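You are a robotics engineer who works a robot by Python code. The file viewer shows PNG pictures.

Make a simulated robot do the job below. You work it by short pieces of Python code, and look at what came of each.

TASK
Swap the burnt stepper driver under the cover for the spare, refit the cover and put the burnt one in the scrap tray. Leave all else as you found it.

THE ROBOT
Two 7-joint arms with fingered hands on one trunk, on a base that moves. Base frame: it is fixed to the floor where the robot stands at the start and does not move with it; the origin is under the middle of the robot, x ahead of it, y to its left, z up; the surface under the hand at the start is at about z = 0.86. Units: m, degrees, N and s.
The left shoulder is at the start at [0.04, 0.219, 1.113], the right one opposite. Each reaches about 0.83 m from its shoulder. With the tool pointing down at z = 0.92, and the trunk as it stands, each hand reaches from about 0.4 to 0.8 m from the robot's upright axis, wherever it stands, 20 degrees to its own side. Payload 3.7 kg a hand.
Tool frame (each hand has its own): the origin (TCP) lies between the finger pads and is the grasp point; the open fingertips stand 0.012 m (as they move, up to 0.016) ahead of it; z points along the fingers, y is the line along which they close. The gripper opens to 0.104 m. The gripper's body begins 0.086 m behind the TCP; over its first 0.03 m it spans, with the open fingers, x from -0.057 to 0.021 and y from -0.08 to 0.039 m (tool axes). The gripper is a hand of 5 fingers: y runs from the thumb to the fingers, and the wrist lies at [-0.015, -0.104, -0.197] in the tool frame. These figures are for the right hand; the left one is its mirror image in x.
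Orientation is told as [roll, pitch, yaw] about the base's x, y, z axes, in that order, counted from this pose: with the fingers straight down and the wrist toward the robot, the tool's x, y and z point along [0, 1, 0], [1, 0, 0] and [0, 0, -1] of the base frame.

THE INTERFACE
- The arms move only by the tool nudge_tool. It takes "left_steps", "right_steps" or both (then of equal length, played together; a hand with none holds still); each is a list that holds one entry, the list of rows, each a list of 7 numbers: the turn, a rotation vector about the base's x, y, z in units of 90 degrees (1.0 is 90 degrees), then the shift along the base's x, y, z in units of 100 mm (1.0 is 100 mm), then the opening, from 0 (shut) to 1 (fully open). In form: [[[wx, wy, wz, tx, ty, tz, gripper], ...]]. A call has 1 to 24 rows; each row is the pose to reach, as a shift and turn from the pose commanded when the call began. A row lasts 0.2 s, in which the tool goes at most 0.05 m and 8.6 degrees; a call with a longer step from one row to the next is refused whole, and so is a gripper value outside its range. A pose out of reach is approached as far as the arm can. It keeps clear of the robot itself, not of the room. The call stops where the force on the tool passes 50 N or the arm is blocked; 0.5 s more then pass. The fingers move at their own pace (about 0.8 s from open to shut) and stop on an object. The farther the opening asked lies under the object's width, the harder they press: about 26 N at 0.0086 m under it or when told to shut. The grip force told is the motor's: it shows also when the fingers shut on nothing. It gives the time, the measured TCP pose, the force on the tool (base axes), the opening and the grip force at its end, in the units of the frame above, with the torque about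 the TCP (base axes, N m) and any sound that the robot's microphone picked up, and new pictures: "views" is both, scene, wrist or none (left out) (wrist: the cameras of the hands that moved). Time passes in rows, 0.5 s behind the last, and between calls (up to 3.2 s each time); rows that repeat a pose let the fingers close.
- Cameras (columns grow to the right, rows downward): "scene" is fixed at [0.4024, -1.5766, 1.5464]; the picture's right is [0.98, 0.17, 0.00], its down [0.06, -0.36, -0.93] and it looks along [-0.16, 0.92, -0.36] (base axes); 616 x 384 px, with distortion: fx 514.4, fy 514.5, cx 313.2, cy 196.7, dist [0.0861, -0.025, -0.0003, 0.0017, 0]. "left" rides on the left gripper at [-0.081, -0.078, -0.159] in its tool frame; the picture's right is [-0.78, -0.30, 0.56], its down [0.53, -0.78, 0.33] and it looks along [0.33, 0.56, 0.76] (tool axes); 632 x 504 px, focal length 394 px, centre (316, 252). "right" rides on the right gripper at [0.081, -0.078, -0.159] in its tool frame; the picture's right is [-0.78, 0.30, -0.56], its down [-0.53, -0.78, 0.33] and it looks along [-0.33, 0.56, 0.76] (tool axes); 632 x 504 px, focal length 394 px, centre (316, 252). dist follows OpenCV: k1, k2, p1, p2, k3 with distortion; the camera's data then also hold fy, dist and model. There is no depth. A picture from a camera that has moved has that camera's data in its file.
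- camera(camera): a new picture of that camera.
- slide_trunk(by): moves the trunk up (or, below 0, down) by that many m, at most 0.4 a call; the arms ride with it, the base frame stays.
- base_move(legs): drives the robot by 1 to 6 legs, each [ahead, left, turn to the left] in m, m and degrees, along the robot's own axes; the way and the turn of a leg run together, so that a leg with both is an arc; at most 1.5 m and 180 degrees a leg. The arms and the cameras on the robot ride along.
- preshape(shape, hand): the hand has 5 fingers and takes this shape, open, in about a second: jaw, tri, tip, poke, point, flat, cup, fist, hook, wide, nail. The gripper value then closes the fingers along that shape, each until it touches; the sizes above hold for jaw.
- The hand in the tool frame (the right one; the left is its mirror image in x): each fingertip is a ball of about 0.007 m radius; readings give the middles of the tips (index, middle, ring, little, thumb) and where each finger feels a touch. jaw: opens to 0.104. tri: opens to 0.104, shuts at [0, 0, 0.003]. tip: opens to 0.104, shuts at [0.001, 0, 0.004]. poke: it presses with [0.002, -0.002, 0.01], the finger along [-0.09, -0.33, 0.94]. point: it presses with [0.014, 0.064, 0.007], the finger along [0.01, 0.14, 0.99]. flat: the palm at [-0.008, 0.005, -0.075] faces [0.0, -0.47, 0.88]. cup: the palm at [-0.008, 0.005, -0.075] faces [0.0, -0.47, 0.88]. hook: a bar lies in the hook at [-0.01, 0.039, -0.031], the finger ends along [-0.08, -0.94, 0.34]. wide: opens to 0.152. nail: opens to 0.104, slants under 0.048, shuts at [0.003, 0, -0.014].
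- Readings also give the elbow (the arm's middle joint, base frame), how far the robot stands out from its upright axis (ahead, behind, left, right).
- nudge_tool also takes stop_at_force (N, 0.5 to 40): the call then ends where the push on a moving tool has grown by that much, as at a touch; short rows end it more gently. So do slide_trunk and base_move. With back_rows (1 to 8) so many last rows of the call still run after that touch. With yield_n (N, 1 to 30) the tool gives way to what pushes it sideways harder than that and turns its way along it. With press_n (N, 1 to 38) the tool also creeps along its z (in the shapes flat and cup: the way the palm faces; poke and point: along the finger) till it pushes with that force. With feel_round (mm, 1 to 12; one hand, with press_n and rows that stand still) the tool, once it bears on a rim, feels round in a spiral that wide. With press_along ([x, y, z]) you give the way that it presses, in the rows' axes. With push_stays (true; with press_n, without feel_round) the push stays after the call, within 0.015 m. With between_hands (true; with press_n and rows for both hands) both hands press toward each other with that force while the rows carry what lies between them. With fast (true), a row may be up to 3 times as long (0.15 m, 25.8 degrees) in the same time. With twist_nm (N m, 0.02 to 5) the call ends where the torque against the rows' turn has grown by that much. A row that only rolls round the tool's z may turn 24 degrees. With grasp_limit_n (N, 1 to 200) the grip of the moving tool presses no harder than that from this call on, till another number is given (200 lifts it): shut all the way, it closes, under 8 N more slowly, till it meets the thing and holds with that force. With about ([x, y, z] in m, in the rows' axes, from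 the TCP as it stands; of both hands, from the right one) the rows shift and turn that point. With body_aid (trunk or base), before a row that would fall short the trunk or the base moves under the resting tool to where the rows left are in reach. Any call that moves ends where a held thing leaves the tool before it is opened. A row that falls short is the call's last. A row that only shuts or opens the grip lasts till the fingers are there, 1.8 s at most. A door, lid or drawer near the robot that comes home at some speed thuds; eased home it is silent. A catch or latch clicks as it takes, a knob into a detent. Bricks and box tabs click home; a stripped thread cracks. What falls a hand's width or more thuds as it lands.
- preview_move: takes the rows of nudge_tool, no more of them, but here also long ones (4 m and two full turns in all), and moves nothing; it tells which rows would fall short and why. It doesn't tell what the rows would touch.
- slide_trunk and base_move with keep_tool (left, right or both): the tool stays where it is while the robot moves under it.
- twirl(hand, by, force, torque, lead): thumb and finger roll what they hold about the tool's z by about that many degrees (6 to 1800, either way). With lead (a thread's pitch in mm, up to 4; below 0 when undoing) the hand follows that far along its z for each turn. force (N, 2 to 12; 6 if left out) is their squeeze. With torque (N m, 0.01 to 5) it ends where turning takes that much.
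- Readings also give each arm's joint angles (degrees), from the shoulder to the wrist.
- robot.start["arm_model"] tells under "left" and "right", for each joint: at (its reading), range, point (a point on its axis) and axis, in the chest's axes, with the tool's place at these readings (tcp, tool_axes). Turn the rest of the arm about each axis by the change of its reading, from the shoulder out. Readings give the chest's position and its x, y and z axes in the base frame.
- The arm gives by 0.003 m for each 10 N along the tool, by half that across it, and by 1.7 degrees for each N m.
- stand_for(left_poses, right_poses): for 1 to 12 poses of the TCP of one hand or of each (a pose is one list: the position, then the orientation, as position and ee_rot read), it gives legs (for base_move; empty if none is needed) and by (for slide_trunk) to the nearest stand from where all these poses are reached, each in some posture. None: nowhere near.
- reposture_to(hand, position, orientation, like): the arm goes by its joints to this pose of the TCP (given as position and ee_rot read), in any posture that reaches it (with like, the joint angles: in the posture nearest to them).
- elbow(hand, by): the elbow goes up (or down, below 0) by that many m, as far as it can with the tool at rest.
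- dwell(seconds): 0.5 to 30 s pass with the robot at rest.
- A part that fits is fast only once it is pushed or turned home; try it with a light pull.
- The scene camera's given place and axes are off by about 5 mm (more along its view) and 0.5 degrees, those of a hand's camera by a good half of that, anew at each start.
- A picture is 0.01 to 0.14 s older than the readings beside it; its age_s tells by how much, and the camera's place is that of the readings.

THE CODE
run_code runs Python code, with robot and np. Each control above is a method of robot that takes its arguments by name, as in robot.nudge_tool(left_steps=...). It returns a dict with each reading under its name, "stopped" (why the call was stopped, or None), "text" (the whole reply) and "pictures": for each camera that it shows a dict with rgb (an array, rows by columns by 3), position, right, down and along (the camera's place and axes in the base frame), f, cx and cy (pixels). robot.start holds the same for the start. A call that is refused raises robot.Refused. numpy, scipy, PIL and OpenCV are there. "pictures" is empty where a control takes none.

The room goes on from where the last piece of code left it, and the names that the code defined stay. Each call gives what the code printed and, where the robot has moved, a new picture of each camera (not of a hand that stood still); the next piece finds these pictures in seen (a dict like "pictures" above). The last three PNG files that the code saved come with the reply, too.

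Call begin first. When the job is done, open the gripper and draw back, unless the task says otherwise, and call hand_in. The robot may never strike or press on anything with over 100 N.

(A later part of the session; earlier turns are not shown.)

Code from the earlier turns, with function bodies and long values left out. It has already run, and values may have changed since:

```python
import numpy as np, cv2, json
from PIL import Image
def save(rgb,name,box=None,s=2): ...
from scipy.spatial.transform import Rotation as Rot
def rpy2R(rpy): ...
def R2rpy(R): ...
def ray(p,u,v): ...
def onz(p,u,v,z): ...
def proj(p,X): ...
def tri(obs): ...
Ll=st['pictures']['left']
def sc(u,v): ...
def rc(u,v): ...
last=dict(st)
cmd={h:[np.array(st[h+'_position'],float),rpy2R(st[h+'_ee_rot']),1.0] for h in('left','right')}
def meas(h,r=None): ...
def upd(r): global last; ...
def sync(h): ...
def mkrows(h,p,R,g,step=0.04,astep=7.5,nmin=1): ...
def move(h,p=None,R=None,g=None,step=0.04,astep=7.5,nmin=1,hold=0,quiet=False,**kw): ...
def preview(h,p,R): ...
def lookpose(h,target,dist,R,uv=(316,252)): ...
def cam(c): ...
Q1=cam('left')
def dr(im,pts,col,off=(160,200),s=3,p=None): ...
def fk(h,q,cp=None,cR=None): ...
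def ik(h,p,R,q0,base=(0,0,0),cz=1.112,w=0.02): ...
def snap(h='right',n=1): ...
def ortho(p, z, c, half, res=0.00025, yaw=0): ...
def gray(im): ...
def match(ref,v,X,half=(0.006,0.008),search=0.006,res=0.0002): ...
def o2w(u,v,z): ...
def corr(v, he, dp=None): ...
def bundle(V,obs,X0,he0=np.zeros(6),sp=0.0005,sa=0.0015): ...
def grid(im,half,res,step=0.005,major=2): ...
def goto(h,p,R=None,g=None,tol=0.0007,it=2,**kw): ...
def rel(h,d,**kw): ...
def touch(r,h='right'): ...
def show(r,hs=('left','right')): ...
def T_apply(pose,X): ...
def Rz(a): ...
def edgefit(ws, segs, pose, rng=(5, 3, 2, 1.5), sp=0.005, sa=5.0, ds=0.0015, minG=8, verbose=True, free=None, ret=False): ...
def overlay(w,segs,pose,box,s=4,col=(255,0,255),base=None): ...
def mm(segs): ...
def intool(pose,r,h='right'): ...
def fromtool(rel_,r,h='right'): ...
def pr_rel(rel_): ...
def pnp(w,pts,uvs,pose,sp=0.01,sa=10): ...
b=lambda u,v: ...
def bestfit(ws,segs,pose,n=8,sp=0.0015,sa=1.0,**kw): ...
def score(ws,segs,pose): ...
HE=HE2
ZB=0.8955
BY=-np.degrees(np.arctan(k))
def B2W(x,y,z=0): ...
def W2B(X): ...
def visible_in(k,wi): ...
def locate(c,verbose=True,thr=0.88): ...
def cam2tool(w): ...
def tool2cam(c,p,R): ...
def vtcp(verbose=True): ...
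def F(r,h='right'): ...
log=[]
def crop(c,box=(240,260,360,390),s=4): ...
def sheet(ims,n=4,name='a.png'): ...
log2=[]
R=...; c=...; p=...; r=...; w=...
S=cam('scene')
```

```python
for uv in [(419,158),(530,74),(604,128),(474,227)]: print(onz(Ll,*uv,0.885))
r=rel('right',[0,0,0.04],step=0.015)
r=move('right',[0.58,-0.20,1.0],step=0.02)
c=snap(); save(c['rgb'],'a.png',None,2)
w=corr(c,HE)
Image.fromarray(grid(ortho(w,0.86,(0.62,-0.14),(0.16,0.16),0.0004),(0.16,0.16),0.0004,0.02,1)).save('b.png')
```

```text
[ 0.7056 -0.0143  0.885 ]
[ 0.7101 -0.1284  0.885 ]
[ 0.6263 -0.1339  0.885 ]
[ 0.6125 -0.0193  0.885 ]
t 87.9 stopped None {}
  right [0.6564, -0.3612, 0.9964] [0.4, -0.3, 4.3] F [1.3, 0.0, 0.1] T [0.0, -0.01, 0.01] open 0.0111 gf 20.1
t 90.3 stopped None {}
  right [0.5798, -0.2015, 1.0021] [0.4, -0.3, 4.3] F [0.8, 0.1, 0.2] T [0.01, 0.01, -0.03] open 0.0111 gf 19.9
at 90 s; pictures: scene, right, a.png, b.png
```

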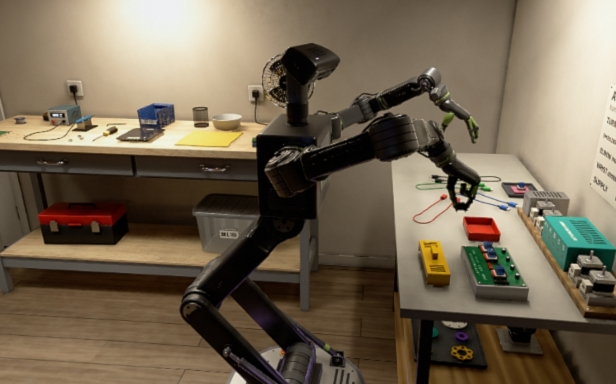

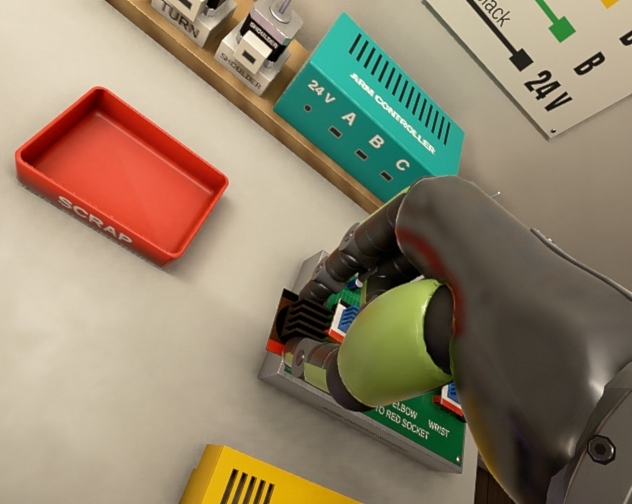

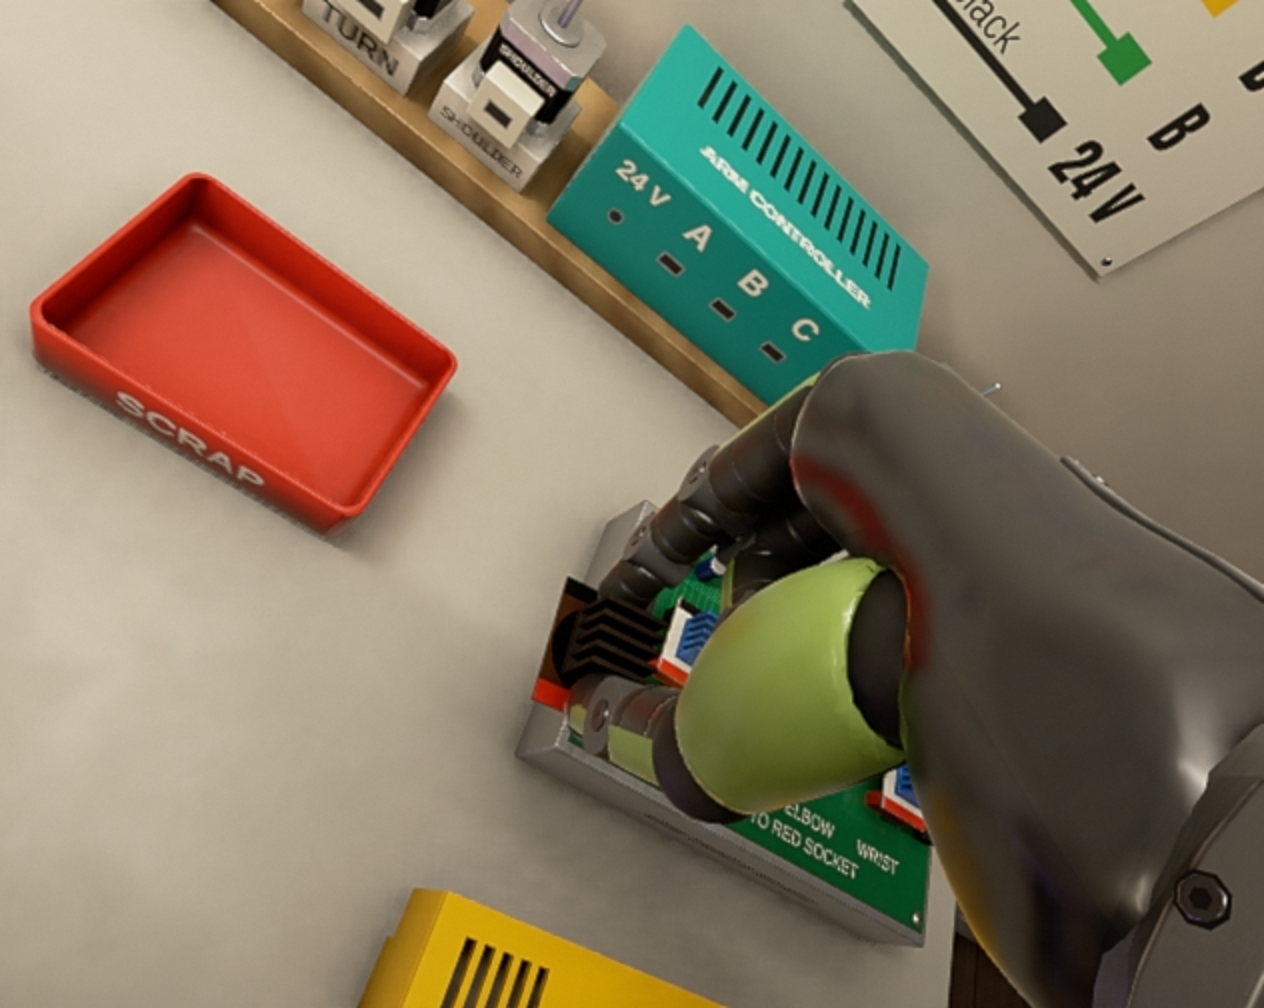

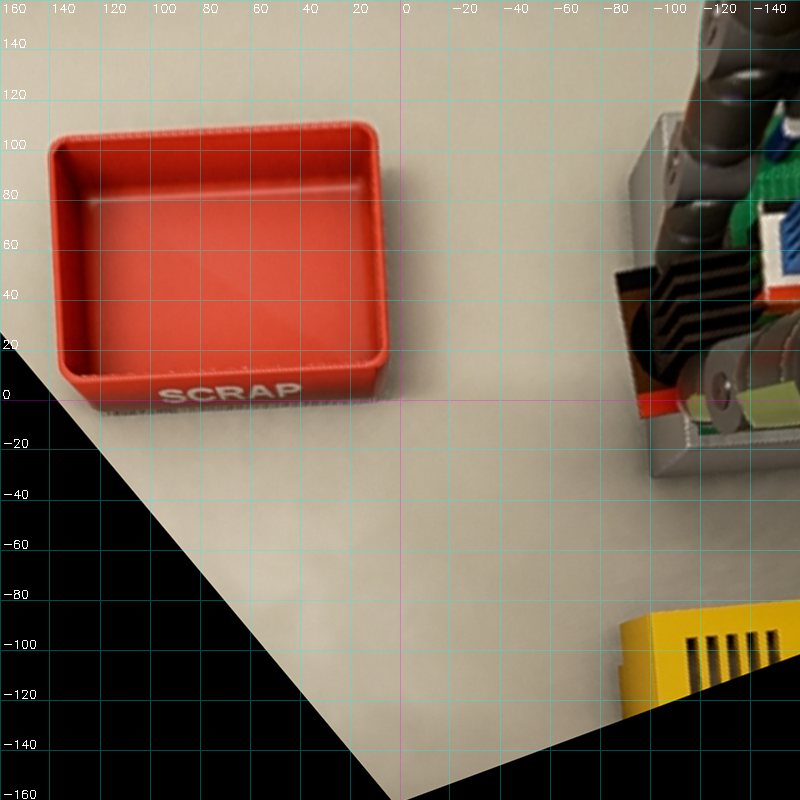

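```python
r=goto('right',[0.665,-0.178,0.96],[0,0,4.2],step=0.02)
r=move('right',[0.665,-0.178,0.895],step=0.01,stop_at_force=3,hold=1)
for i in range(20):
    r=rel('right',[0,0,-0.001],hold=2,quiet=True); print(r['right_position'],F(r),r['stopped'])
    if F(r)[2]>0.6 or r['stopped']: break
c=snap(); save(c['rgb'],'a.png',(200,240,400,420),5)
```

```text
t 92.6 stopped None {}
  right [0.6649, -0.1788, 0.9594] [-0.3, 0.0, 3.8] F [-0.4, 0.8, -0.5] T [-0.01, -0.02, -0.02] open 0.0111 gf 20.4
t 95.8 stopped None {}
  right [0.6643, -0.1795, 0.897] [-0.4, 0.1, 3.8] F [-0.4, -0.4, 0.1] T [0.0, 0.02, -0.01] open 0.011 gf 19.8
[0.6662, -0.1781, 0.8945] [-0.13  0.1  -0.1 ] None
[0.6644, -0.1781, 0.8944] [ 0.09  0.24 -0.09] None
[0.6661, -0.1797, 0.8925] [ 0.22 -0.13 -0.23] None
[0.6643, -0.1789, 0.8915] [0.12 0.16 0.36] None
[0.6659, -0.178, 0.8895] [-0.37 -0.12 -0.29] None
[0.6656, -0.1788, 0.8886] [ 0.06 -0.13 -0.35] None
[0.6658, -0.1789, 0.8884] [-0.5   0.    0.59] None
[0.6642, -0.18, 0.8868] [ 0.33 -0.47 -0.12] None
[0.6652, -0.1806, 0.8861] [ 0.03  0.4  -0.14] None
[0.665, -0.1785, 0.8859] [0.02 0.27 0.04] None
[0.6651, -0.1803, 0.8838] [-0.27 -0.45  0.06] None
[0.665, -0.1791, 0.8828] [ 0.04  0.02 -0.3 ] None
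[0.6637, -0.1794, 0.8813] [ 0.03 -0.12  0.38] None
[0.6639, -0.1795, 0.8811] [-0.33 -0.42  1.94] None
at 106 s; pictures: scene, right, a.png
```

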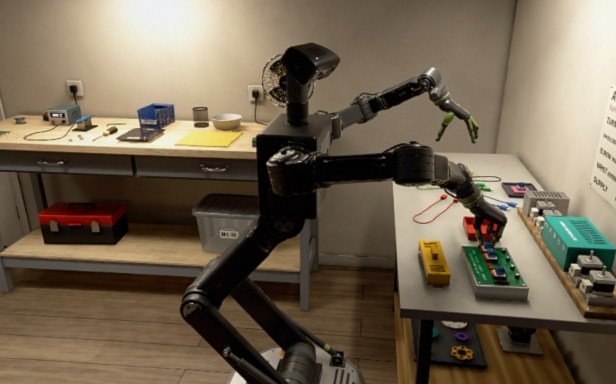

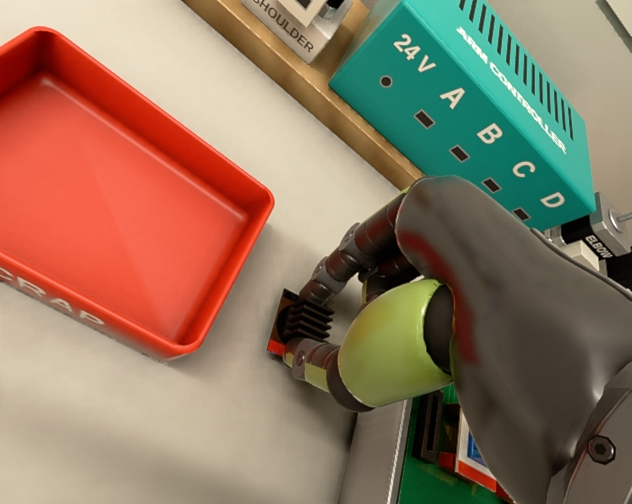

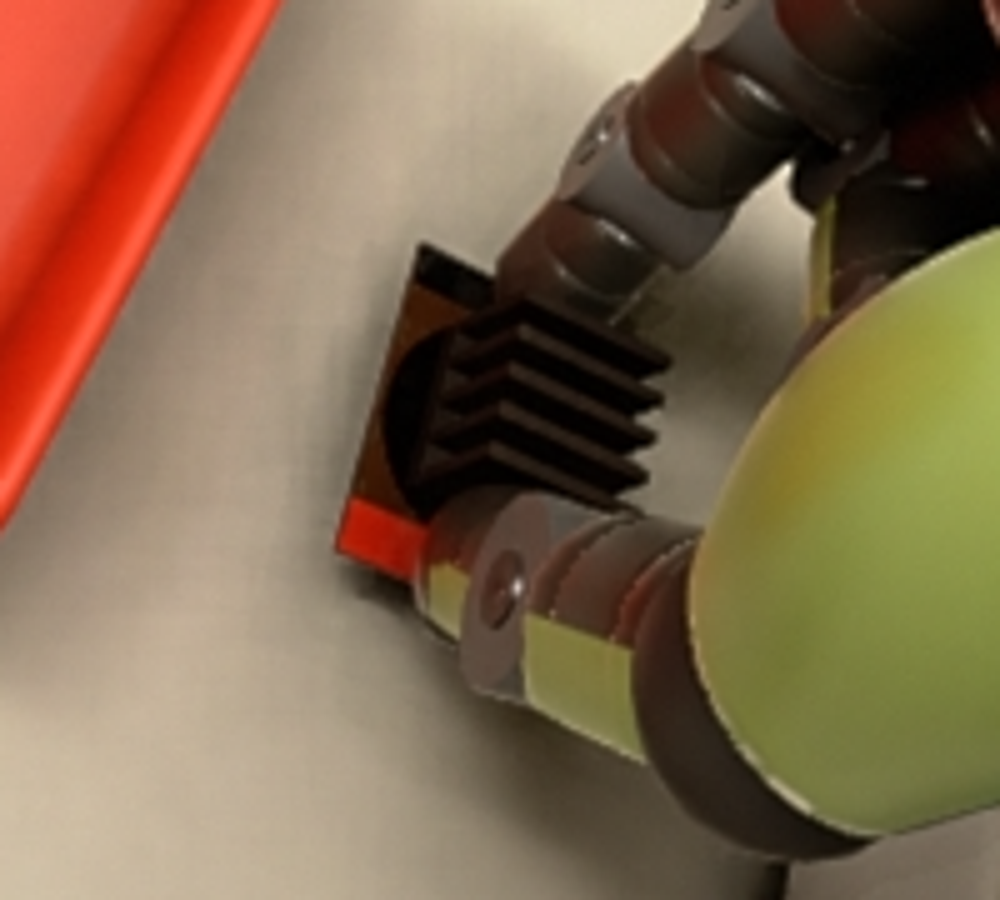

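```python
r=rel('right',[0,0,0.0005],hold=1)
r=move('right',g=0.30,hold=3)
BURNTPARK=meas('right')
r=rel('right',[0,0,0.02],step=0.005,hold=1); cb=snap()
r=rel('right',[0,0,0.07],step=0.02,hold=1)
SV=[]
for R_,p_ in(([0,0,4],[0.62,-0.40,0.965]),([0,0,-50],[0.60,-0.36,0.965])):
    move('right',[p_[0],p_[1],0.98],R_,g=0.6,quiet=True); move('right',p_,R_,hold=2)
    c,w,p,R=vtcp(); SV.append(w)
rows=[]
for z in(8,9.5,11):
    rows.append(np.hstack([grid(ortho(w,ZB+z/1000,B2W(0,-22.4),(0.022,0.022),0.00008,BY),(0.022,0.022),0.00008) for w in SV]))
Image.fromarray(np.vstack(rows)).save('a.png')
save(cb['rgb'],'b.png',(150,240,400,440),4)
```

```text
t 106.0 stopped None {}
  right [0.6639, -0.1795, 0.8811] [-0.4, 0.1, 3.8] F [-0.1, 0.3, 3.1] T [0.03, 0.0, -0.02] open 0.0111 gf 19.6
t 107.6 stopped None {}
  right [0.665, -0.179, 0.8816] [-0.4, 0.1, 3.8] F [-0.05, -0.12, 0.67] T [0.02, -0.01, -0.01] open 0.0322 gf 0.0
t 109.3 stopped None {}
  right [0.6637, -0.1794, 0.9016] [-0.4, 0.1, 3.8] F [-0.1, 0.5, 1.1] T [-0.02, -0.01, 0.0] open 0.0322 gf 0.0
t 110.5 stopped None {}
  right [0.6642, -0.181, 0.9714] [-0.4, 0.1, 3.8] F [-1.0, 0.6, -0.7] T [0.02, -0.04, 0.0] open 0.0322 gf 0.1
t 112.9 stopped None {}
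  right [0.6197, -0.4002, 0.9639] [-0.2, 0.1, 3.7] F [0.21, -0.09, -0.19] T [0.01, -0.01, -0.01] open 0.0607 gf 0.0
locate n 19 res px 0.016 dp mm [-0.11 -0.68 -0.38] deg [-0.03 -0.02  0.05]
  vision TCP [ 0.6197 -0.4009  0.964 ] [-0.31  0.02  3.83] board [-38.71 -59.27  68.47]
t 115.9 stopped None {}
  right [0.6004, -0.3605, 0.9663] [-0.2, -0.1, -50.0] F [0.09, -0.09, 0.01] T [0.02, -0.03, 0.02] open 0.0607 gf 0.1
locate n 15 res px 0.021 dp mm [ 0.44  1.77 -0.98] deg [-0.01  0.09 -0.02]
  vision TCP [ 0.6009 -0.36    0.9655] [ -0.15  -0.1  -50.04] board [-54.53 -17.04  70.01]
at 116 s; pictures: scene, right, a.png, b.png
```

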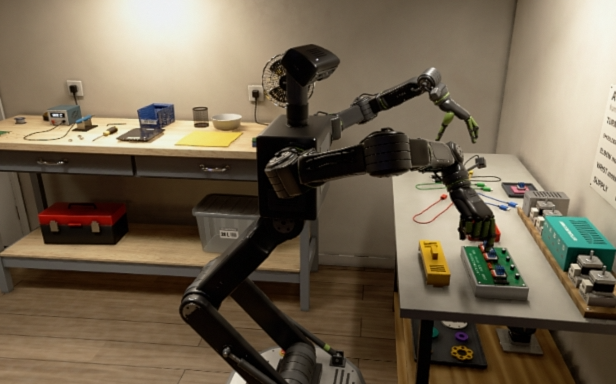

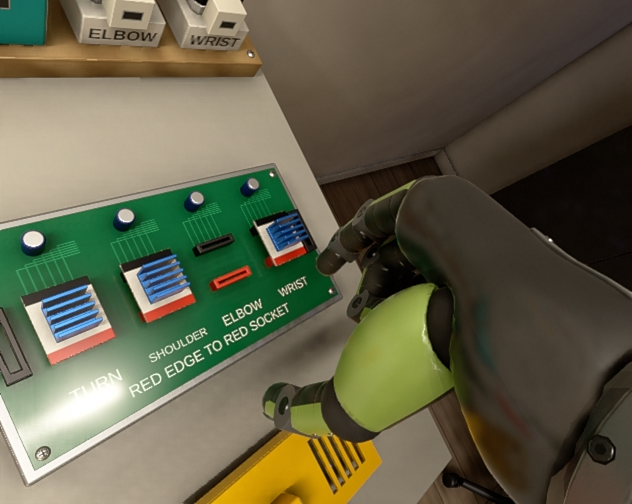

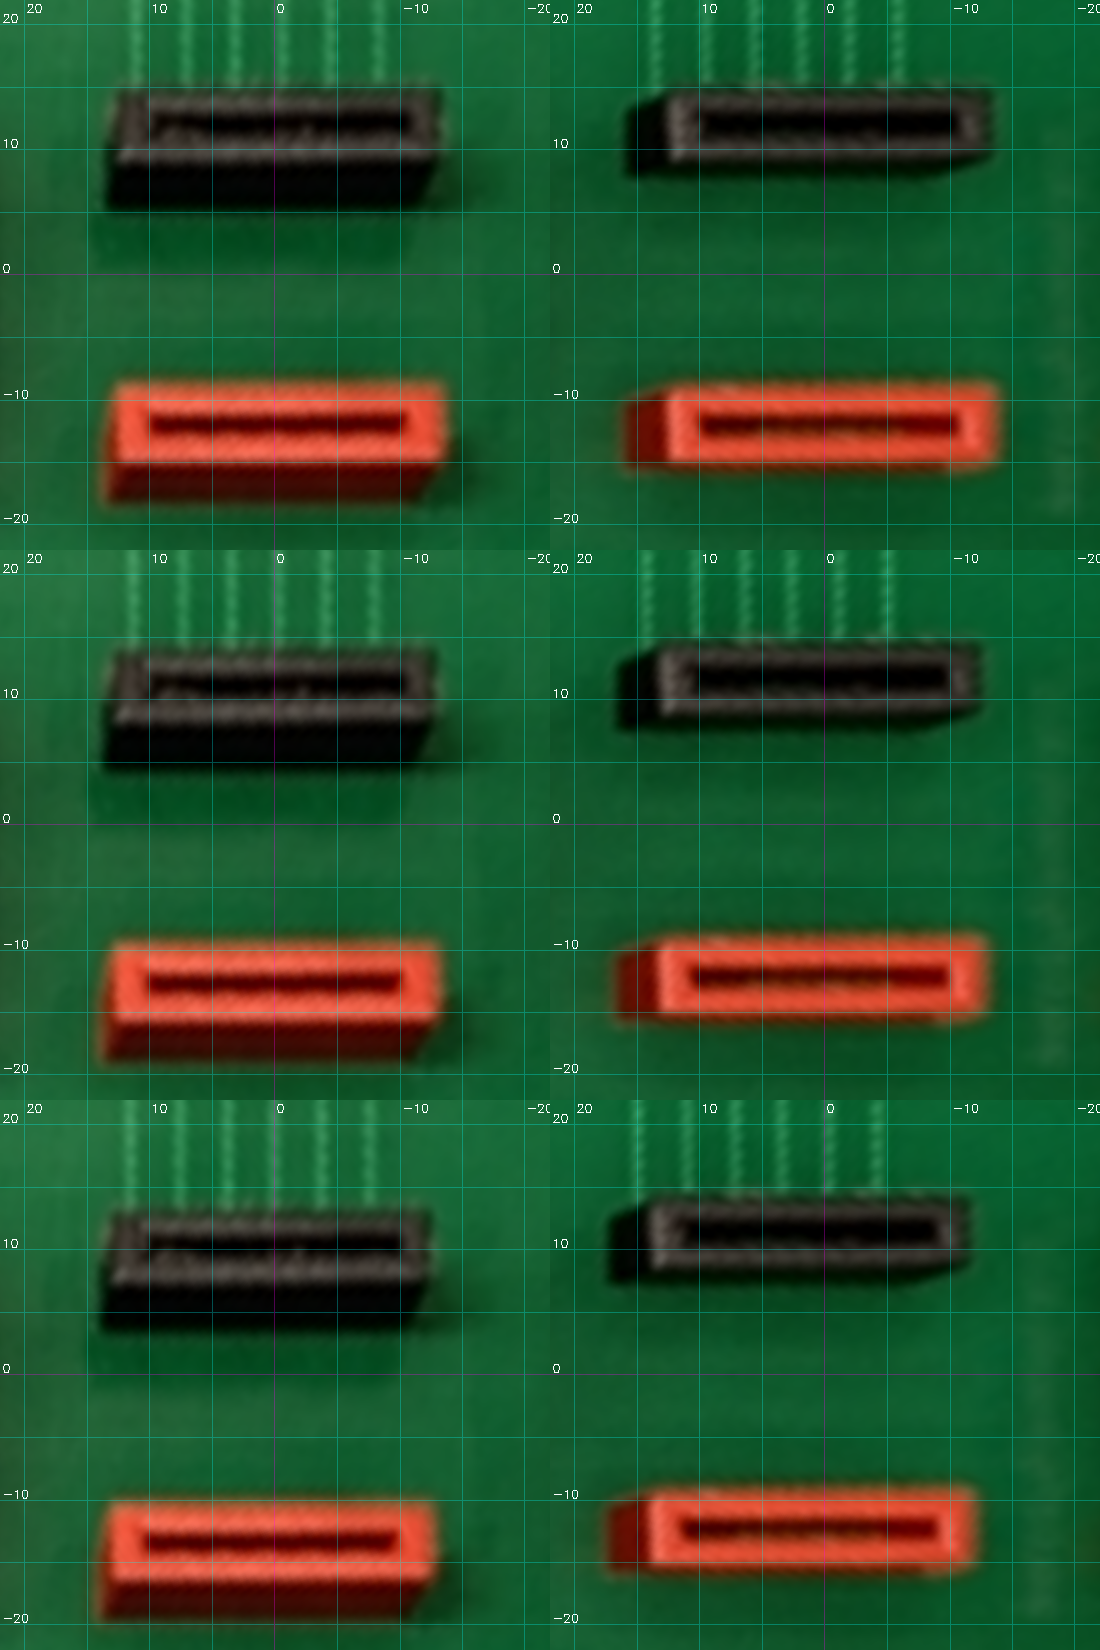

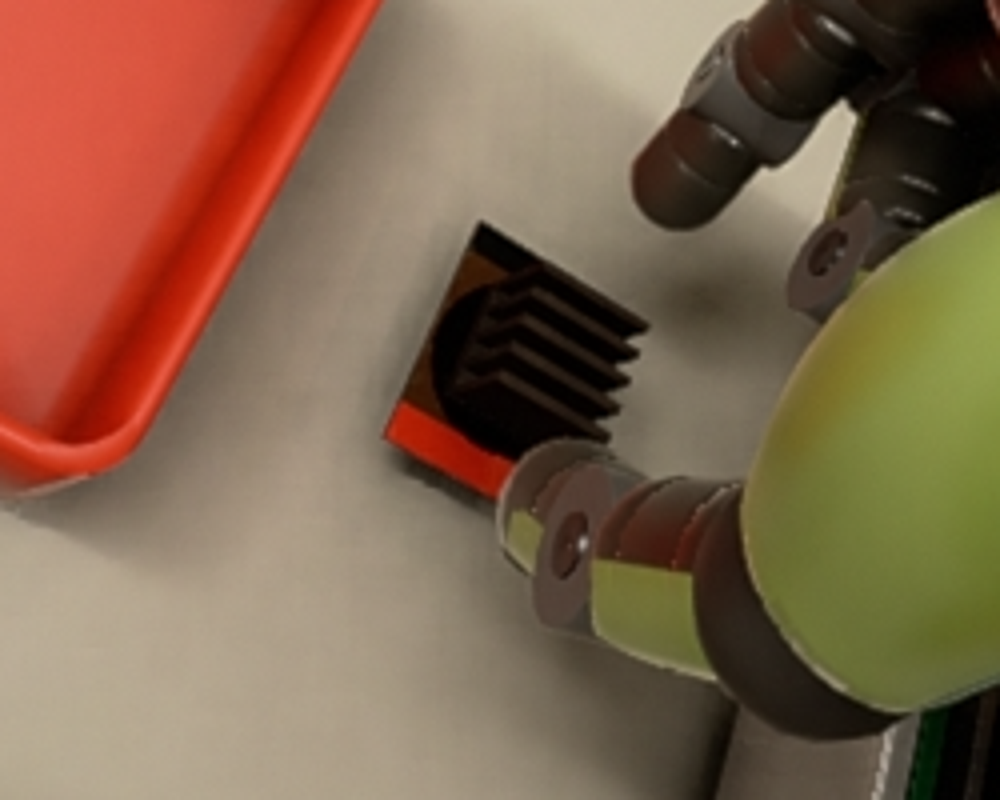

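```python
r=move('right',[0.58,-0.38,1.06],[0,0,-10])
Image.fromarray(grid(ortho(Q1,0.883,(0.84,0.315),(0.07,0.08),0.0002),(0.07,0.08),0.0002,0.01,1)).save('a.png')
ql=np.array(last['left_joint angles']); qr=np.array(last['right_joint angles'])
for base in [(0.12,0.15,0),(0.12,0.25,0),(0.12,0.3,0),(0.12,0.2,-15),(0.12,0.3,-15),(0.14,0.3,0),(0.12,0.35,-20)]:
    print(base,[ik('left',np.array([0.838,0.315,z]),[0,0,4],ql,base) for z in(0.895,0.96)])
print()
for base in [(0.1,-0.15,0),(0.1,-0.05,0),(0.1,0.05,0),(0.1,0.15,0),(0.1,-0.25,0)]:
    print(base,'L',ik('left',np.array([0.56,-0.12,0.883]),[0,0,94],ql,base),'R',ik('right',np.array([0.56,-0.12,0.883]),[0,0,-86],qr,base))
```

```text
t 117.6 stopped None {}
  right [0.5805, -0.3826, 1.0598] [-0.3, 0.0, -10.0] F [0.8, 0.2, 1.2] T [-0.03, 0.01, -0.01] open 0.0607 gf 0.1
(0.12, 0.15, 0) [(array([  91.,   17.,  -98.,   46., -107.,   55., -139.]), 0.0, 33.0), (array([  97.,   17.,  -97.,   45., -104.,   61., -142.]), 0.0, 30.0)]
(0.12, 0.25, 0) [(array([  90.,    2.,  -98.,   35., -108.,   57., -135.]), 0.001, 25.0), (array([  96.,    2.,  -96.,   34., -105.,   62., -139.]), 0.001, 25.0)]
(0.12, 0.3, 0) [(array([  89.,  -10.,  -96.,   19., -108.,   57., -140.]), 0.006, 13.0), (array([  95.,  -11.,  -94.,   16., -104.,   62., -144.]), 0.009, 12.0)]
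(0.12, 0.2, -15) [(array([  91.,   39.,  -96.,   69., -118.,   62., -122.]), 0.003, 46.0), (array([  99.,   39.,  -99.,   68., -111.,   67., -126.]), 0.0, 46.0)]
(0.12, 0.3, -15) [(array([  93.,   24., -101.,   59., -115.,   63., -116.]), 0.0, 46.0), (array([  99.,   24., -100.,   59., -111.,   68., -120.]), 0.0, 47.0)]
(0.14, 0.3, 0) [(array([  91.,   -2.,  -99.,   38., -111.,   60., -128.]), 0.001, 21.0), (array([  97.,   -2.,  -97.,   37., -107.,   65., -131.]), 0.001, 21.0)]
(0.12, 0.35, -20) [(array([  93.,   24., -102.,   60., -116.,   66., -112.]), 0.0, 45.0), (array([ 100.,   24., -101.,   59., -111.,   70., -116.]), 0.0, 45.0)]

(0.1, -0.15, 0) L (array([ 106.,   -5., -119.,   74.,  -74.,  102.,  -15.]), 0.001, 13.0) R (array([ 103.,  -14., -116.,   66.,  -78.,  104.,  -21.]), 0.001, 9.0)
(0.1, -0.05, 0) L (array([  97.,  -23., -113.,   48.,  -80.,  111.,  -20.]), 0.002, 0.0) R (array([ 109.,    2., -121.,   86.,  -79.,   98.,  -19.]), 0.0, 17.0)
(0.1, 0.05, 0) L (array([  87.,  -23.,  -90.,   51., -102.,  113.,  -15.]), 5.734, 0.0) R (array([ 111.,   19., -124.,   99.,  -87.,   96.,  -22.]), 0.0, 19.0)
(0.1, 0.15, 0) L (array([  88.,  -23.,  -90.,   55., -100.,  101.,  -11.]), 12.119, 0.0) R (array([ 110.,   36., -124.,  105.,  -98.,   98.,  -30.]), 0.0, 17.0)
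(0.1, -0.25, 0) L (array([ 110.,   10., -123.,   90.,  -78.,   98.,  -16.]), 0.0, 17.0) R (array([  89.,  -23.,  -95.,   51., -102.,  115.,  -24.]), 2.555, 0.0)
at 118 s; pictures: scene, right, a.png
```

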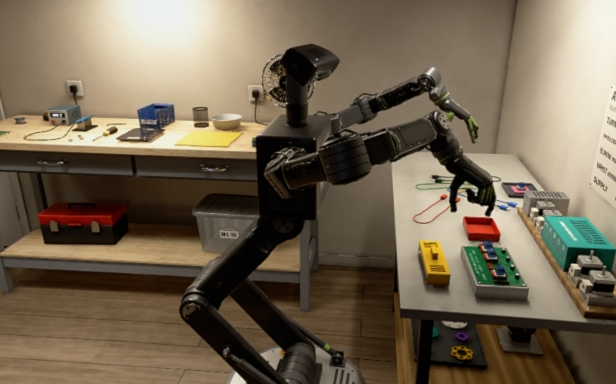

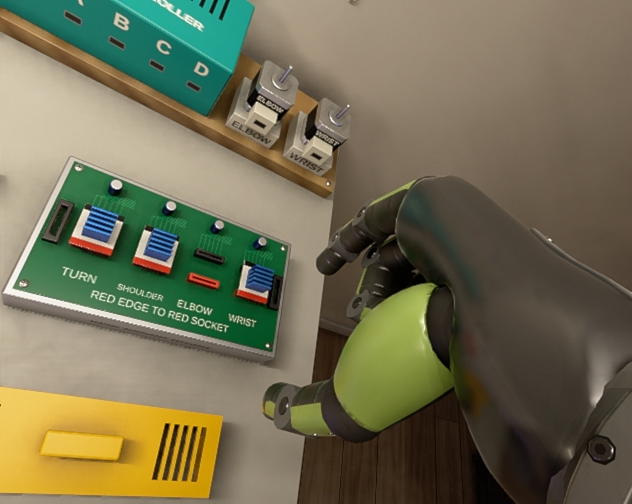

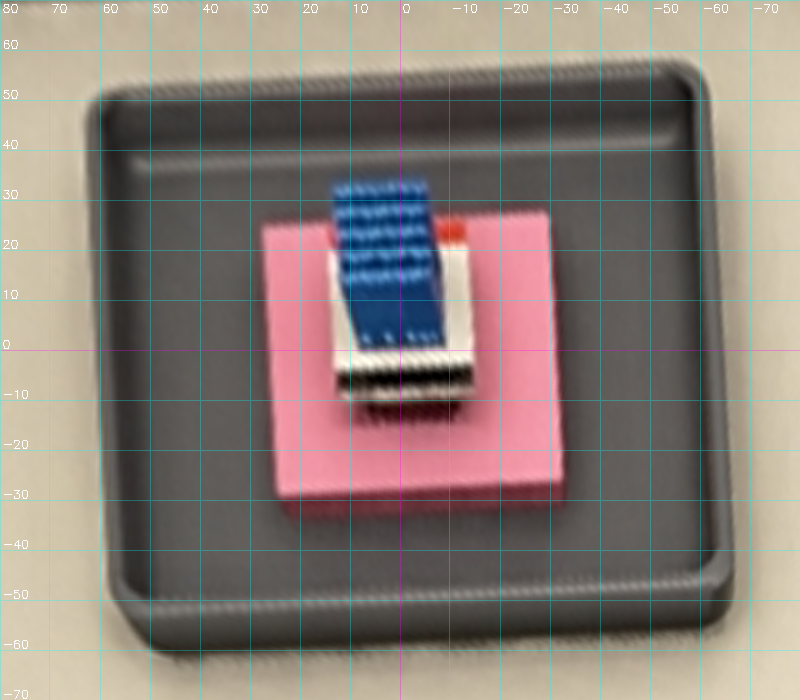

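```python
def drive_to(x,y,hd):
    x0,y0,h0=last['robot x, y, heading']; d=Rz(-h0)@np.array([x-x0,y-y0,0]); legs=[[float(d[0]),float(d[1]),0.0]]
    if abs(hd-h0)>1: legs.append([0.0,0.0,float(hd-h0)])
    r=upd(robot.base_move(legs=legs)); sync('left'); sync('right'); show(r); print(r['robot x, y, heading']); return r
r=drive_to(0.115,0.25,-15)
r=upd(robot.preshape(shape='tip',hand='left')); cmd['left'][2]=1
SP=np.array([0.846,0.315,0.882])
for R_,d,uv in [([0,0,3],0.27,(400,250)),([0,0,45],0.26,(400,250)),([0,0,-20],0.26,(400,250)),([-10,15,10],0.26,(400,250))]:
    p=lookpose('left',SP,d,R_,uv); print(p,preview('left',p,R_))
```

```text
t 121.3 stopped None {}
  left [0.6953, 0.4698, 1.0765] [-0.1, 0.1, -15.2] F [0.3, 0.1, 0.2] T [-0.01, 0.01, 0.03] open 0.1036 gf 0.1
  right [0.5317, -0.0982, 1.0602] [-0.3, -0.2, -25.3] F [-0.6, 0.5, -0.5] T [0.02, 0.01, 0.0] open 0.0607 gf 0.0
[0.1159, 0.2478, -15.2]
[0.7912 0.35   0.9557] every row is in reach
left fingertips at the last pose, as now bent (base frame): [[0.846, 0.351, 0.954], [0.787, 0.357, 1.0], [0.781, 0.373, 1.008], [0.779, 0.385, 1.013], [0.731, 0.345, 0.955]]
[0.7842 0.3089 0.9471] every row is in reach
left fingertips at the last pose, as now bent (base frame): [[0.823, 0.347, 0.946], [0.775, 0.311, 0.991], [0.76, 0.319, 0.999], [0.75, 0.327, 1.004], [0.741, 0.265, 0.946]]
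[0.8144 0.3685 0.9471] every row is in reach
left fingertips at the last pose, as now bent (base frame): [[0.866, 0.348, 0.946], [0.814, 0.376, 0.991], [0.814, 0.393, 0.999], [0.817, 0.405, 1.004], [0.758, 0.387, 0.946]]
[0.8062 0.3589 0.9498] every row is in reach
left fingertips at the last pose, as now bent (base frame): [[0.858, 0.366, 0.934], [0.81, 0.375, 0.991], [0.803, 0.391, 0.997], [0.801, 0.403, 1.0], [0.749, 0.347, 0.964]]
at 122 s; pictures: scene, right, left
```

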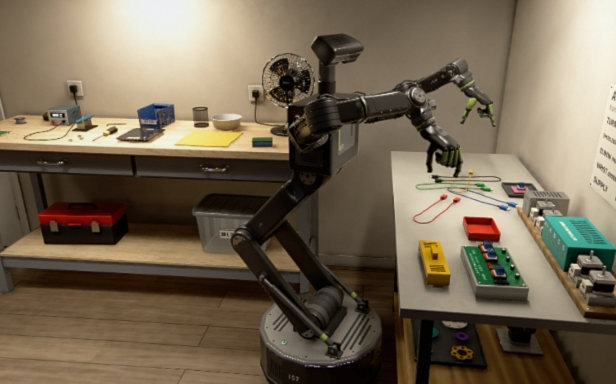

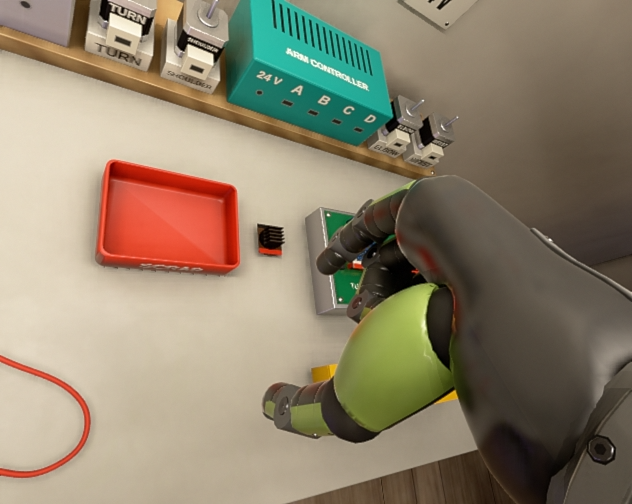

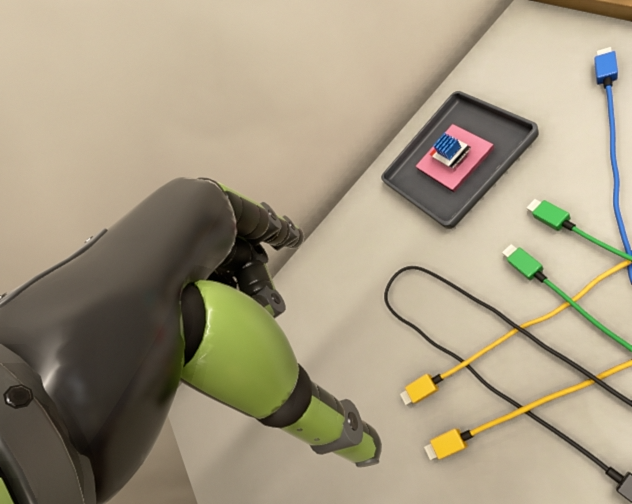

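```python
LV=[]
r=move('left',[0.76,0.38,1.0],[0,0,-10],g=0.45)
for R_,d,uv in [([0,0,-20],0.26,(400,250)),([-10,15,10],0.265,(400,250)),([0,0,45],0.26,(400,250)),([0,0,3],0.26,(400,250))]:
    p=lookpose('left',SP,d,R_,uv); r=move('left',p,R_,step=0.02,hold=2,stop_at_force=6)
    if r['stopped']: break
    LV.append(snap('left'))
sheet([crop(c,(320,170,480,330),4) for c in LV],2)
sheet([grid(ortho(c,0.882,SP,(0.04,0.04),0.00013),(0.04,0.04),0.00013) for c in LV],2,'b.png')
```

```text
t 124.2 stopped None {}
  left [0.7579, 0.3764, 1.0023] [0.0, -0.2, -10.1] F [-0.5, 0.0, 1.3] T [0.01, 0.02, -0.05] open 0.0466 gf 0.1
t 127.9 stopped None {}
  left [0.8132, 0.3663, 0.9504] [0.0, 0.0, -19.7] F [0.5, -0.25, -0.22] T [0.01, 0.0, 0.0] open 0.0466 gf 0.1
t 129.6 stopped None {}
  left [0.8039, 0.3562, 0.9558] [-10.1, 14.9, 10.0] F [0.13, -0.11, -0.05] T [-0.01, 0.01, 0.0] open 0.0466 gf 0.1
t 133.0 stopped None {}
  left [0.7848, 0.3075, 0.9475] [-0.3, -0.3, 45.1] F [0.11, 0.08, -0.05] T [0.01, 0.0, 0.03] open 0.0466 gf 0.2
t 135.5 stopped None {}
  left [0.7959, 0.3504, 0.948] [0.1, -0.2, 3.1] F [0.12, -0.3, -0.19] T [0.0, 0.0, -0.02] open 0.0466 gf 0.1
at 136 s; pictures: scene, left, a.png, b.png
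```

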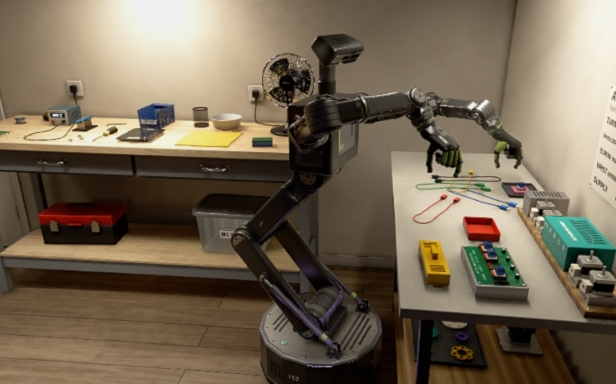

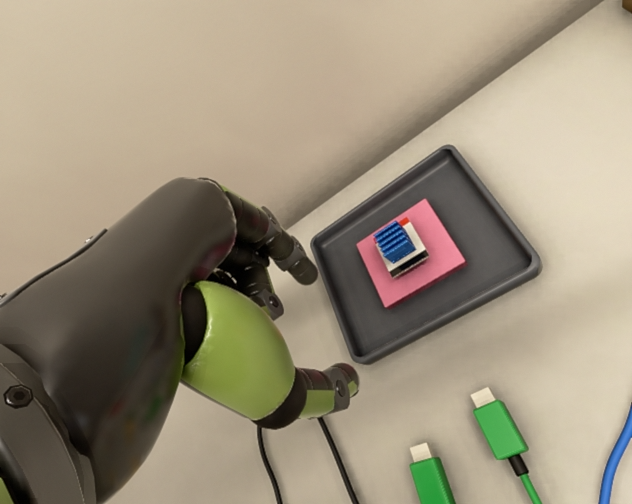

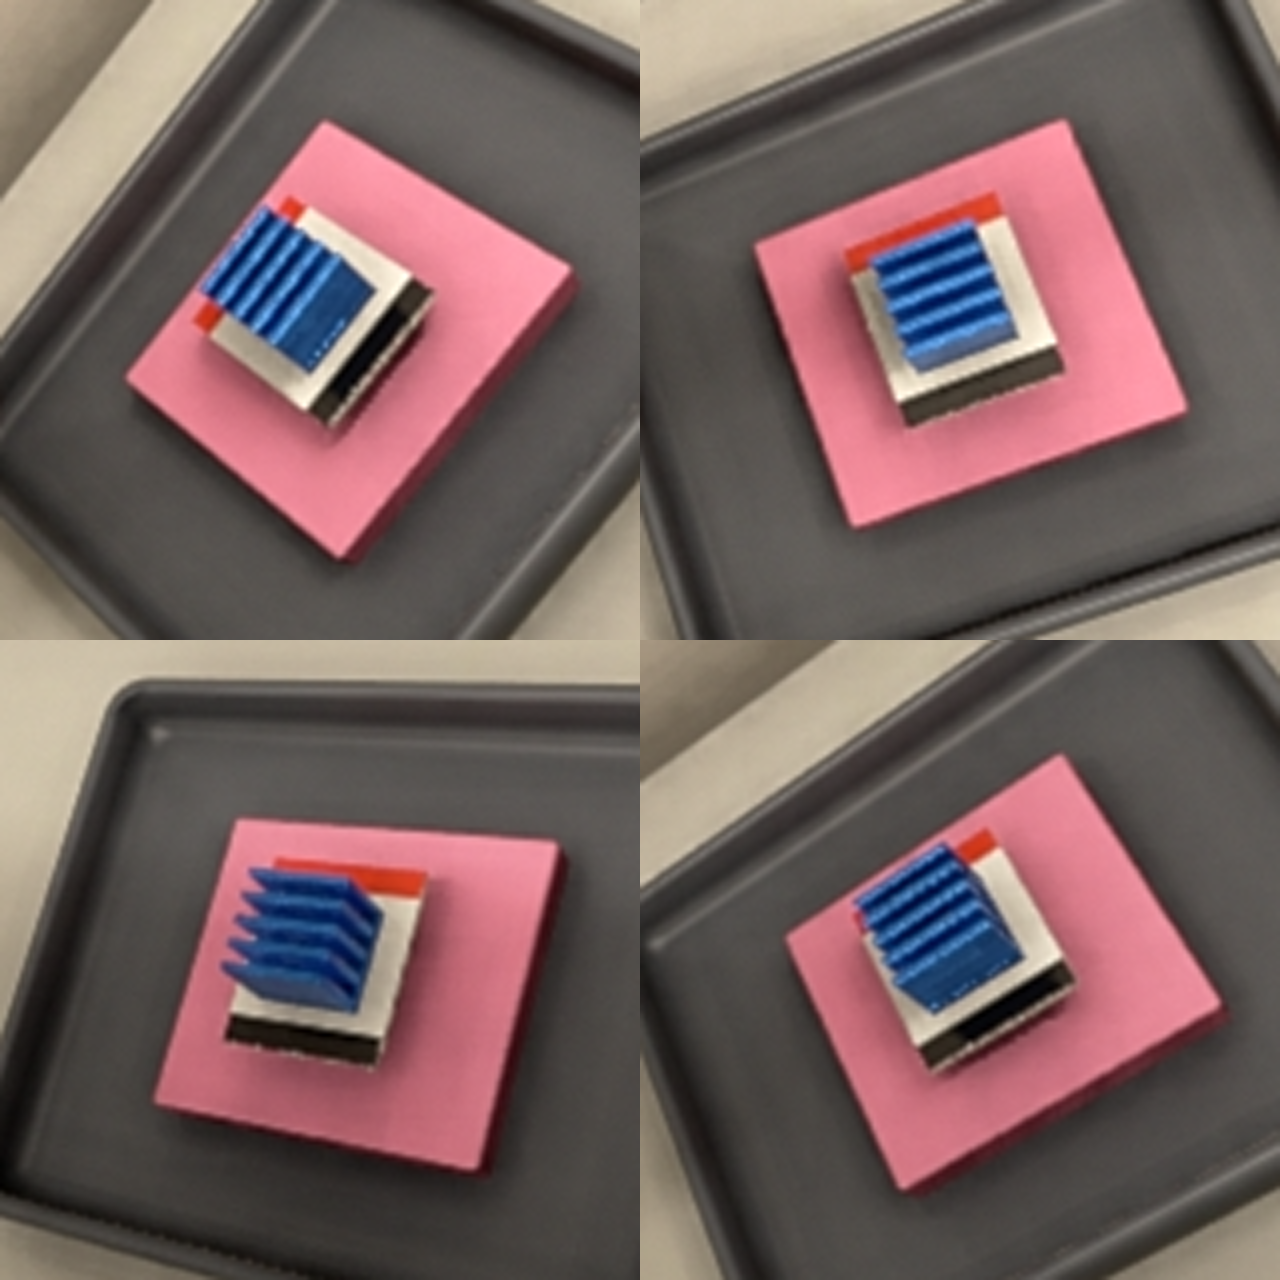

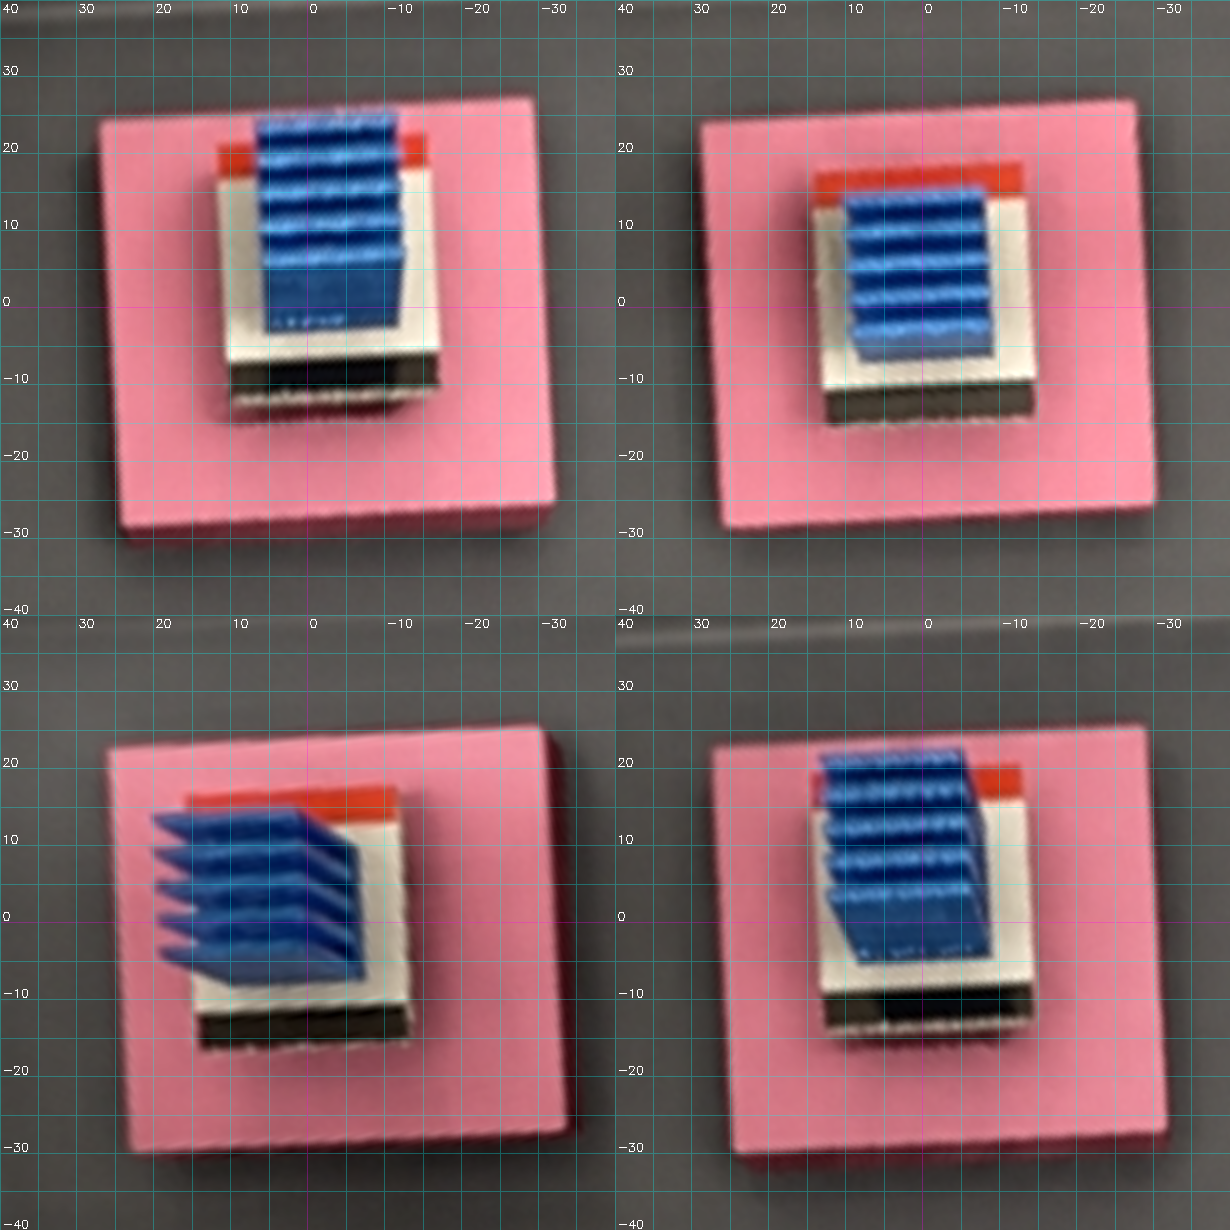

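```python
pk=[[(326,120),(571,267),(342,558),(126,378),(291,196),(306,207),(413,278),(307,408)],
[(1066,119),(1187,408),(855,528),(755,246),(996,193),(1004,217),(1056,345),(900,401)],
[(558,841),(478,1170),(155,1102),(237,819),(427,872),(421,897),(382,1039),(229,1014)],
[(1062,753),(1221,1003),(902,1190),(786,938),(988,828),(999,848),(1063,960),(918,1047)]]
ob=[]
for i,L in enumerate(pk):
    for k,(u,v) in enumerate(L): ob.append((k,i,np.array([320+(u%640+0.5)/4-0.5,170+(v%640+0.5)/4-0.5]),1))
X0=np.array([tri([(LV[i],*uv) for k,i,uv,s in ob if k==kk])[0] for kk in range(8)]); print(X0)
HEL,dl,XL=bundle(LV,ob,X0); print(XL,dl*1000)
LW=[corr(v,HEL,d) for v,d in zip(LV,dl)]
# driver frame: origin board top centre, red edge at -x
def kabsch(A,B):
    a=A.mean(0);b=B.mean(0);R=Rot.align_vectors(B-b,A-a)[0].as_matrix();return b-R@a,R
ps=kabsch(np.array([(-17,14,0),(-12,14,0),(12,14,0),(12,-14,0)])/1000.,XL[4:]); print(ps[0],Rot.from_matrix(ps[1]).as_euler('xyz',degrees=True))
# fingertip check
r=last; p,R=meas('left'); w=corr(LV[-1],HEL); Xs=p+np.array(r['left_fingertips'])@R.T
im=crop(LV[-1],(250,220,400,420),6)
for X,a in zip(Xs,proj(w,Xs)):
    d=(X-w['position'])@w['along']; cv2.circle(im,(int((a[0]-250+0.5)*6),int((a[1]-220+0.5)*6)),int(0.007/d*393.7*6),(255,0,0),1)
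Image.fromarray(im).save('a.png')
```

```text
[[0.8734 0.286  0.8797]
 [0.8207 0.2832 0.8792]
 [0.8173 0.3397 0.8798]
 [0.8699 0.3428 0.8802]
 [0.8619 0.3007 0.8894]
 [0.8578 0.3006 0.8893]
 [0.8347 0.2995 0.889 ]
 [0.8331 0.3253 0.8904]]
rms px 0.15487225175207828 he [ 3.3506 -0.0001 -0.3746] [-0.0176 -0.0174  0.1147] sd [1.7342 1.4419 3.0146] [0.237  0.2461 0.2947]
[[0.8738 0.2835 0.8757]
 [0.8207 0.2808 0.8749]
 [0.8174 0.3381 0.8753]
 [0.8707 0.341  0.8757]
 [0.8624 0.2984 0.8853]
 [0.8583 0.2983 0.885 ]
 [0.8349 0.2972 0.8849]
 [0.8333 0.3234 0.8861]] [[-0.2432  0.6211 -0.094   0.3507  0.038  -0.3549]
 [ 0.2165 -0.4056  0.124  -0.3993 -0.2703 -0.0289]
 [-0.2582  0.2084 -0.2949  0.0293  0.6726  0.05  ]
 [ 0.2873 -0.3127  0.2582 -0.1233 -0.403   0.385 ]]
[0.8455 0.3112 0.8856] [  -2.7201    0.7275 -176.677 ]
at 136 s; pictures: a.png
```

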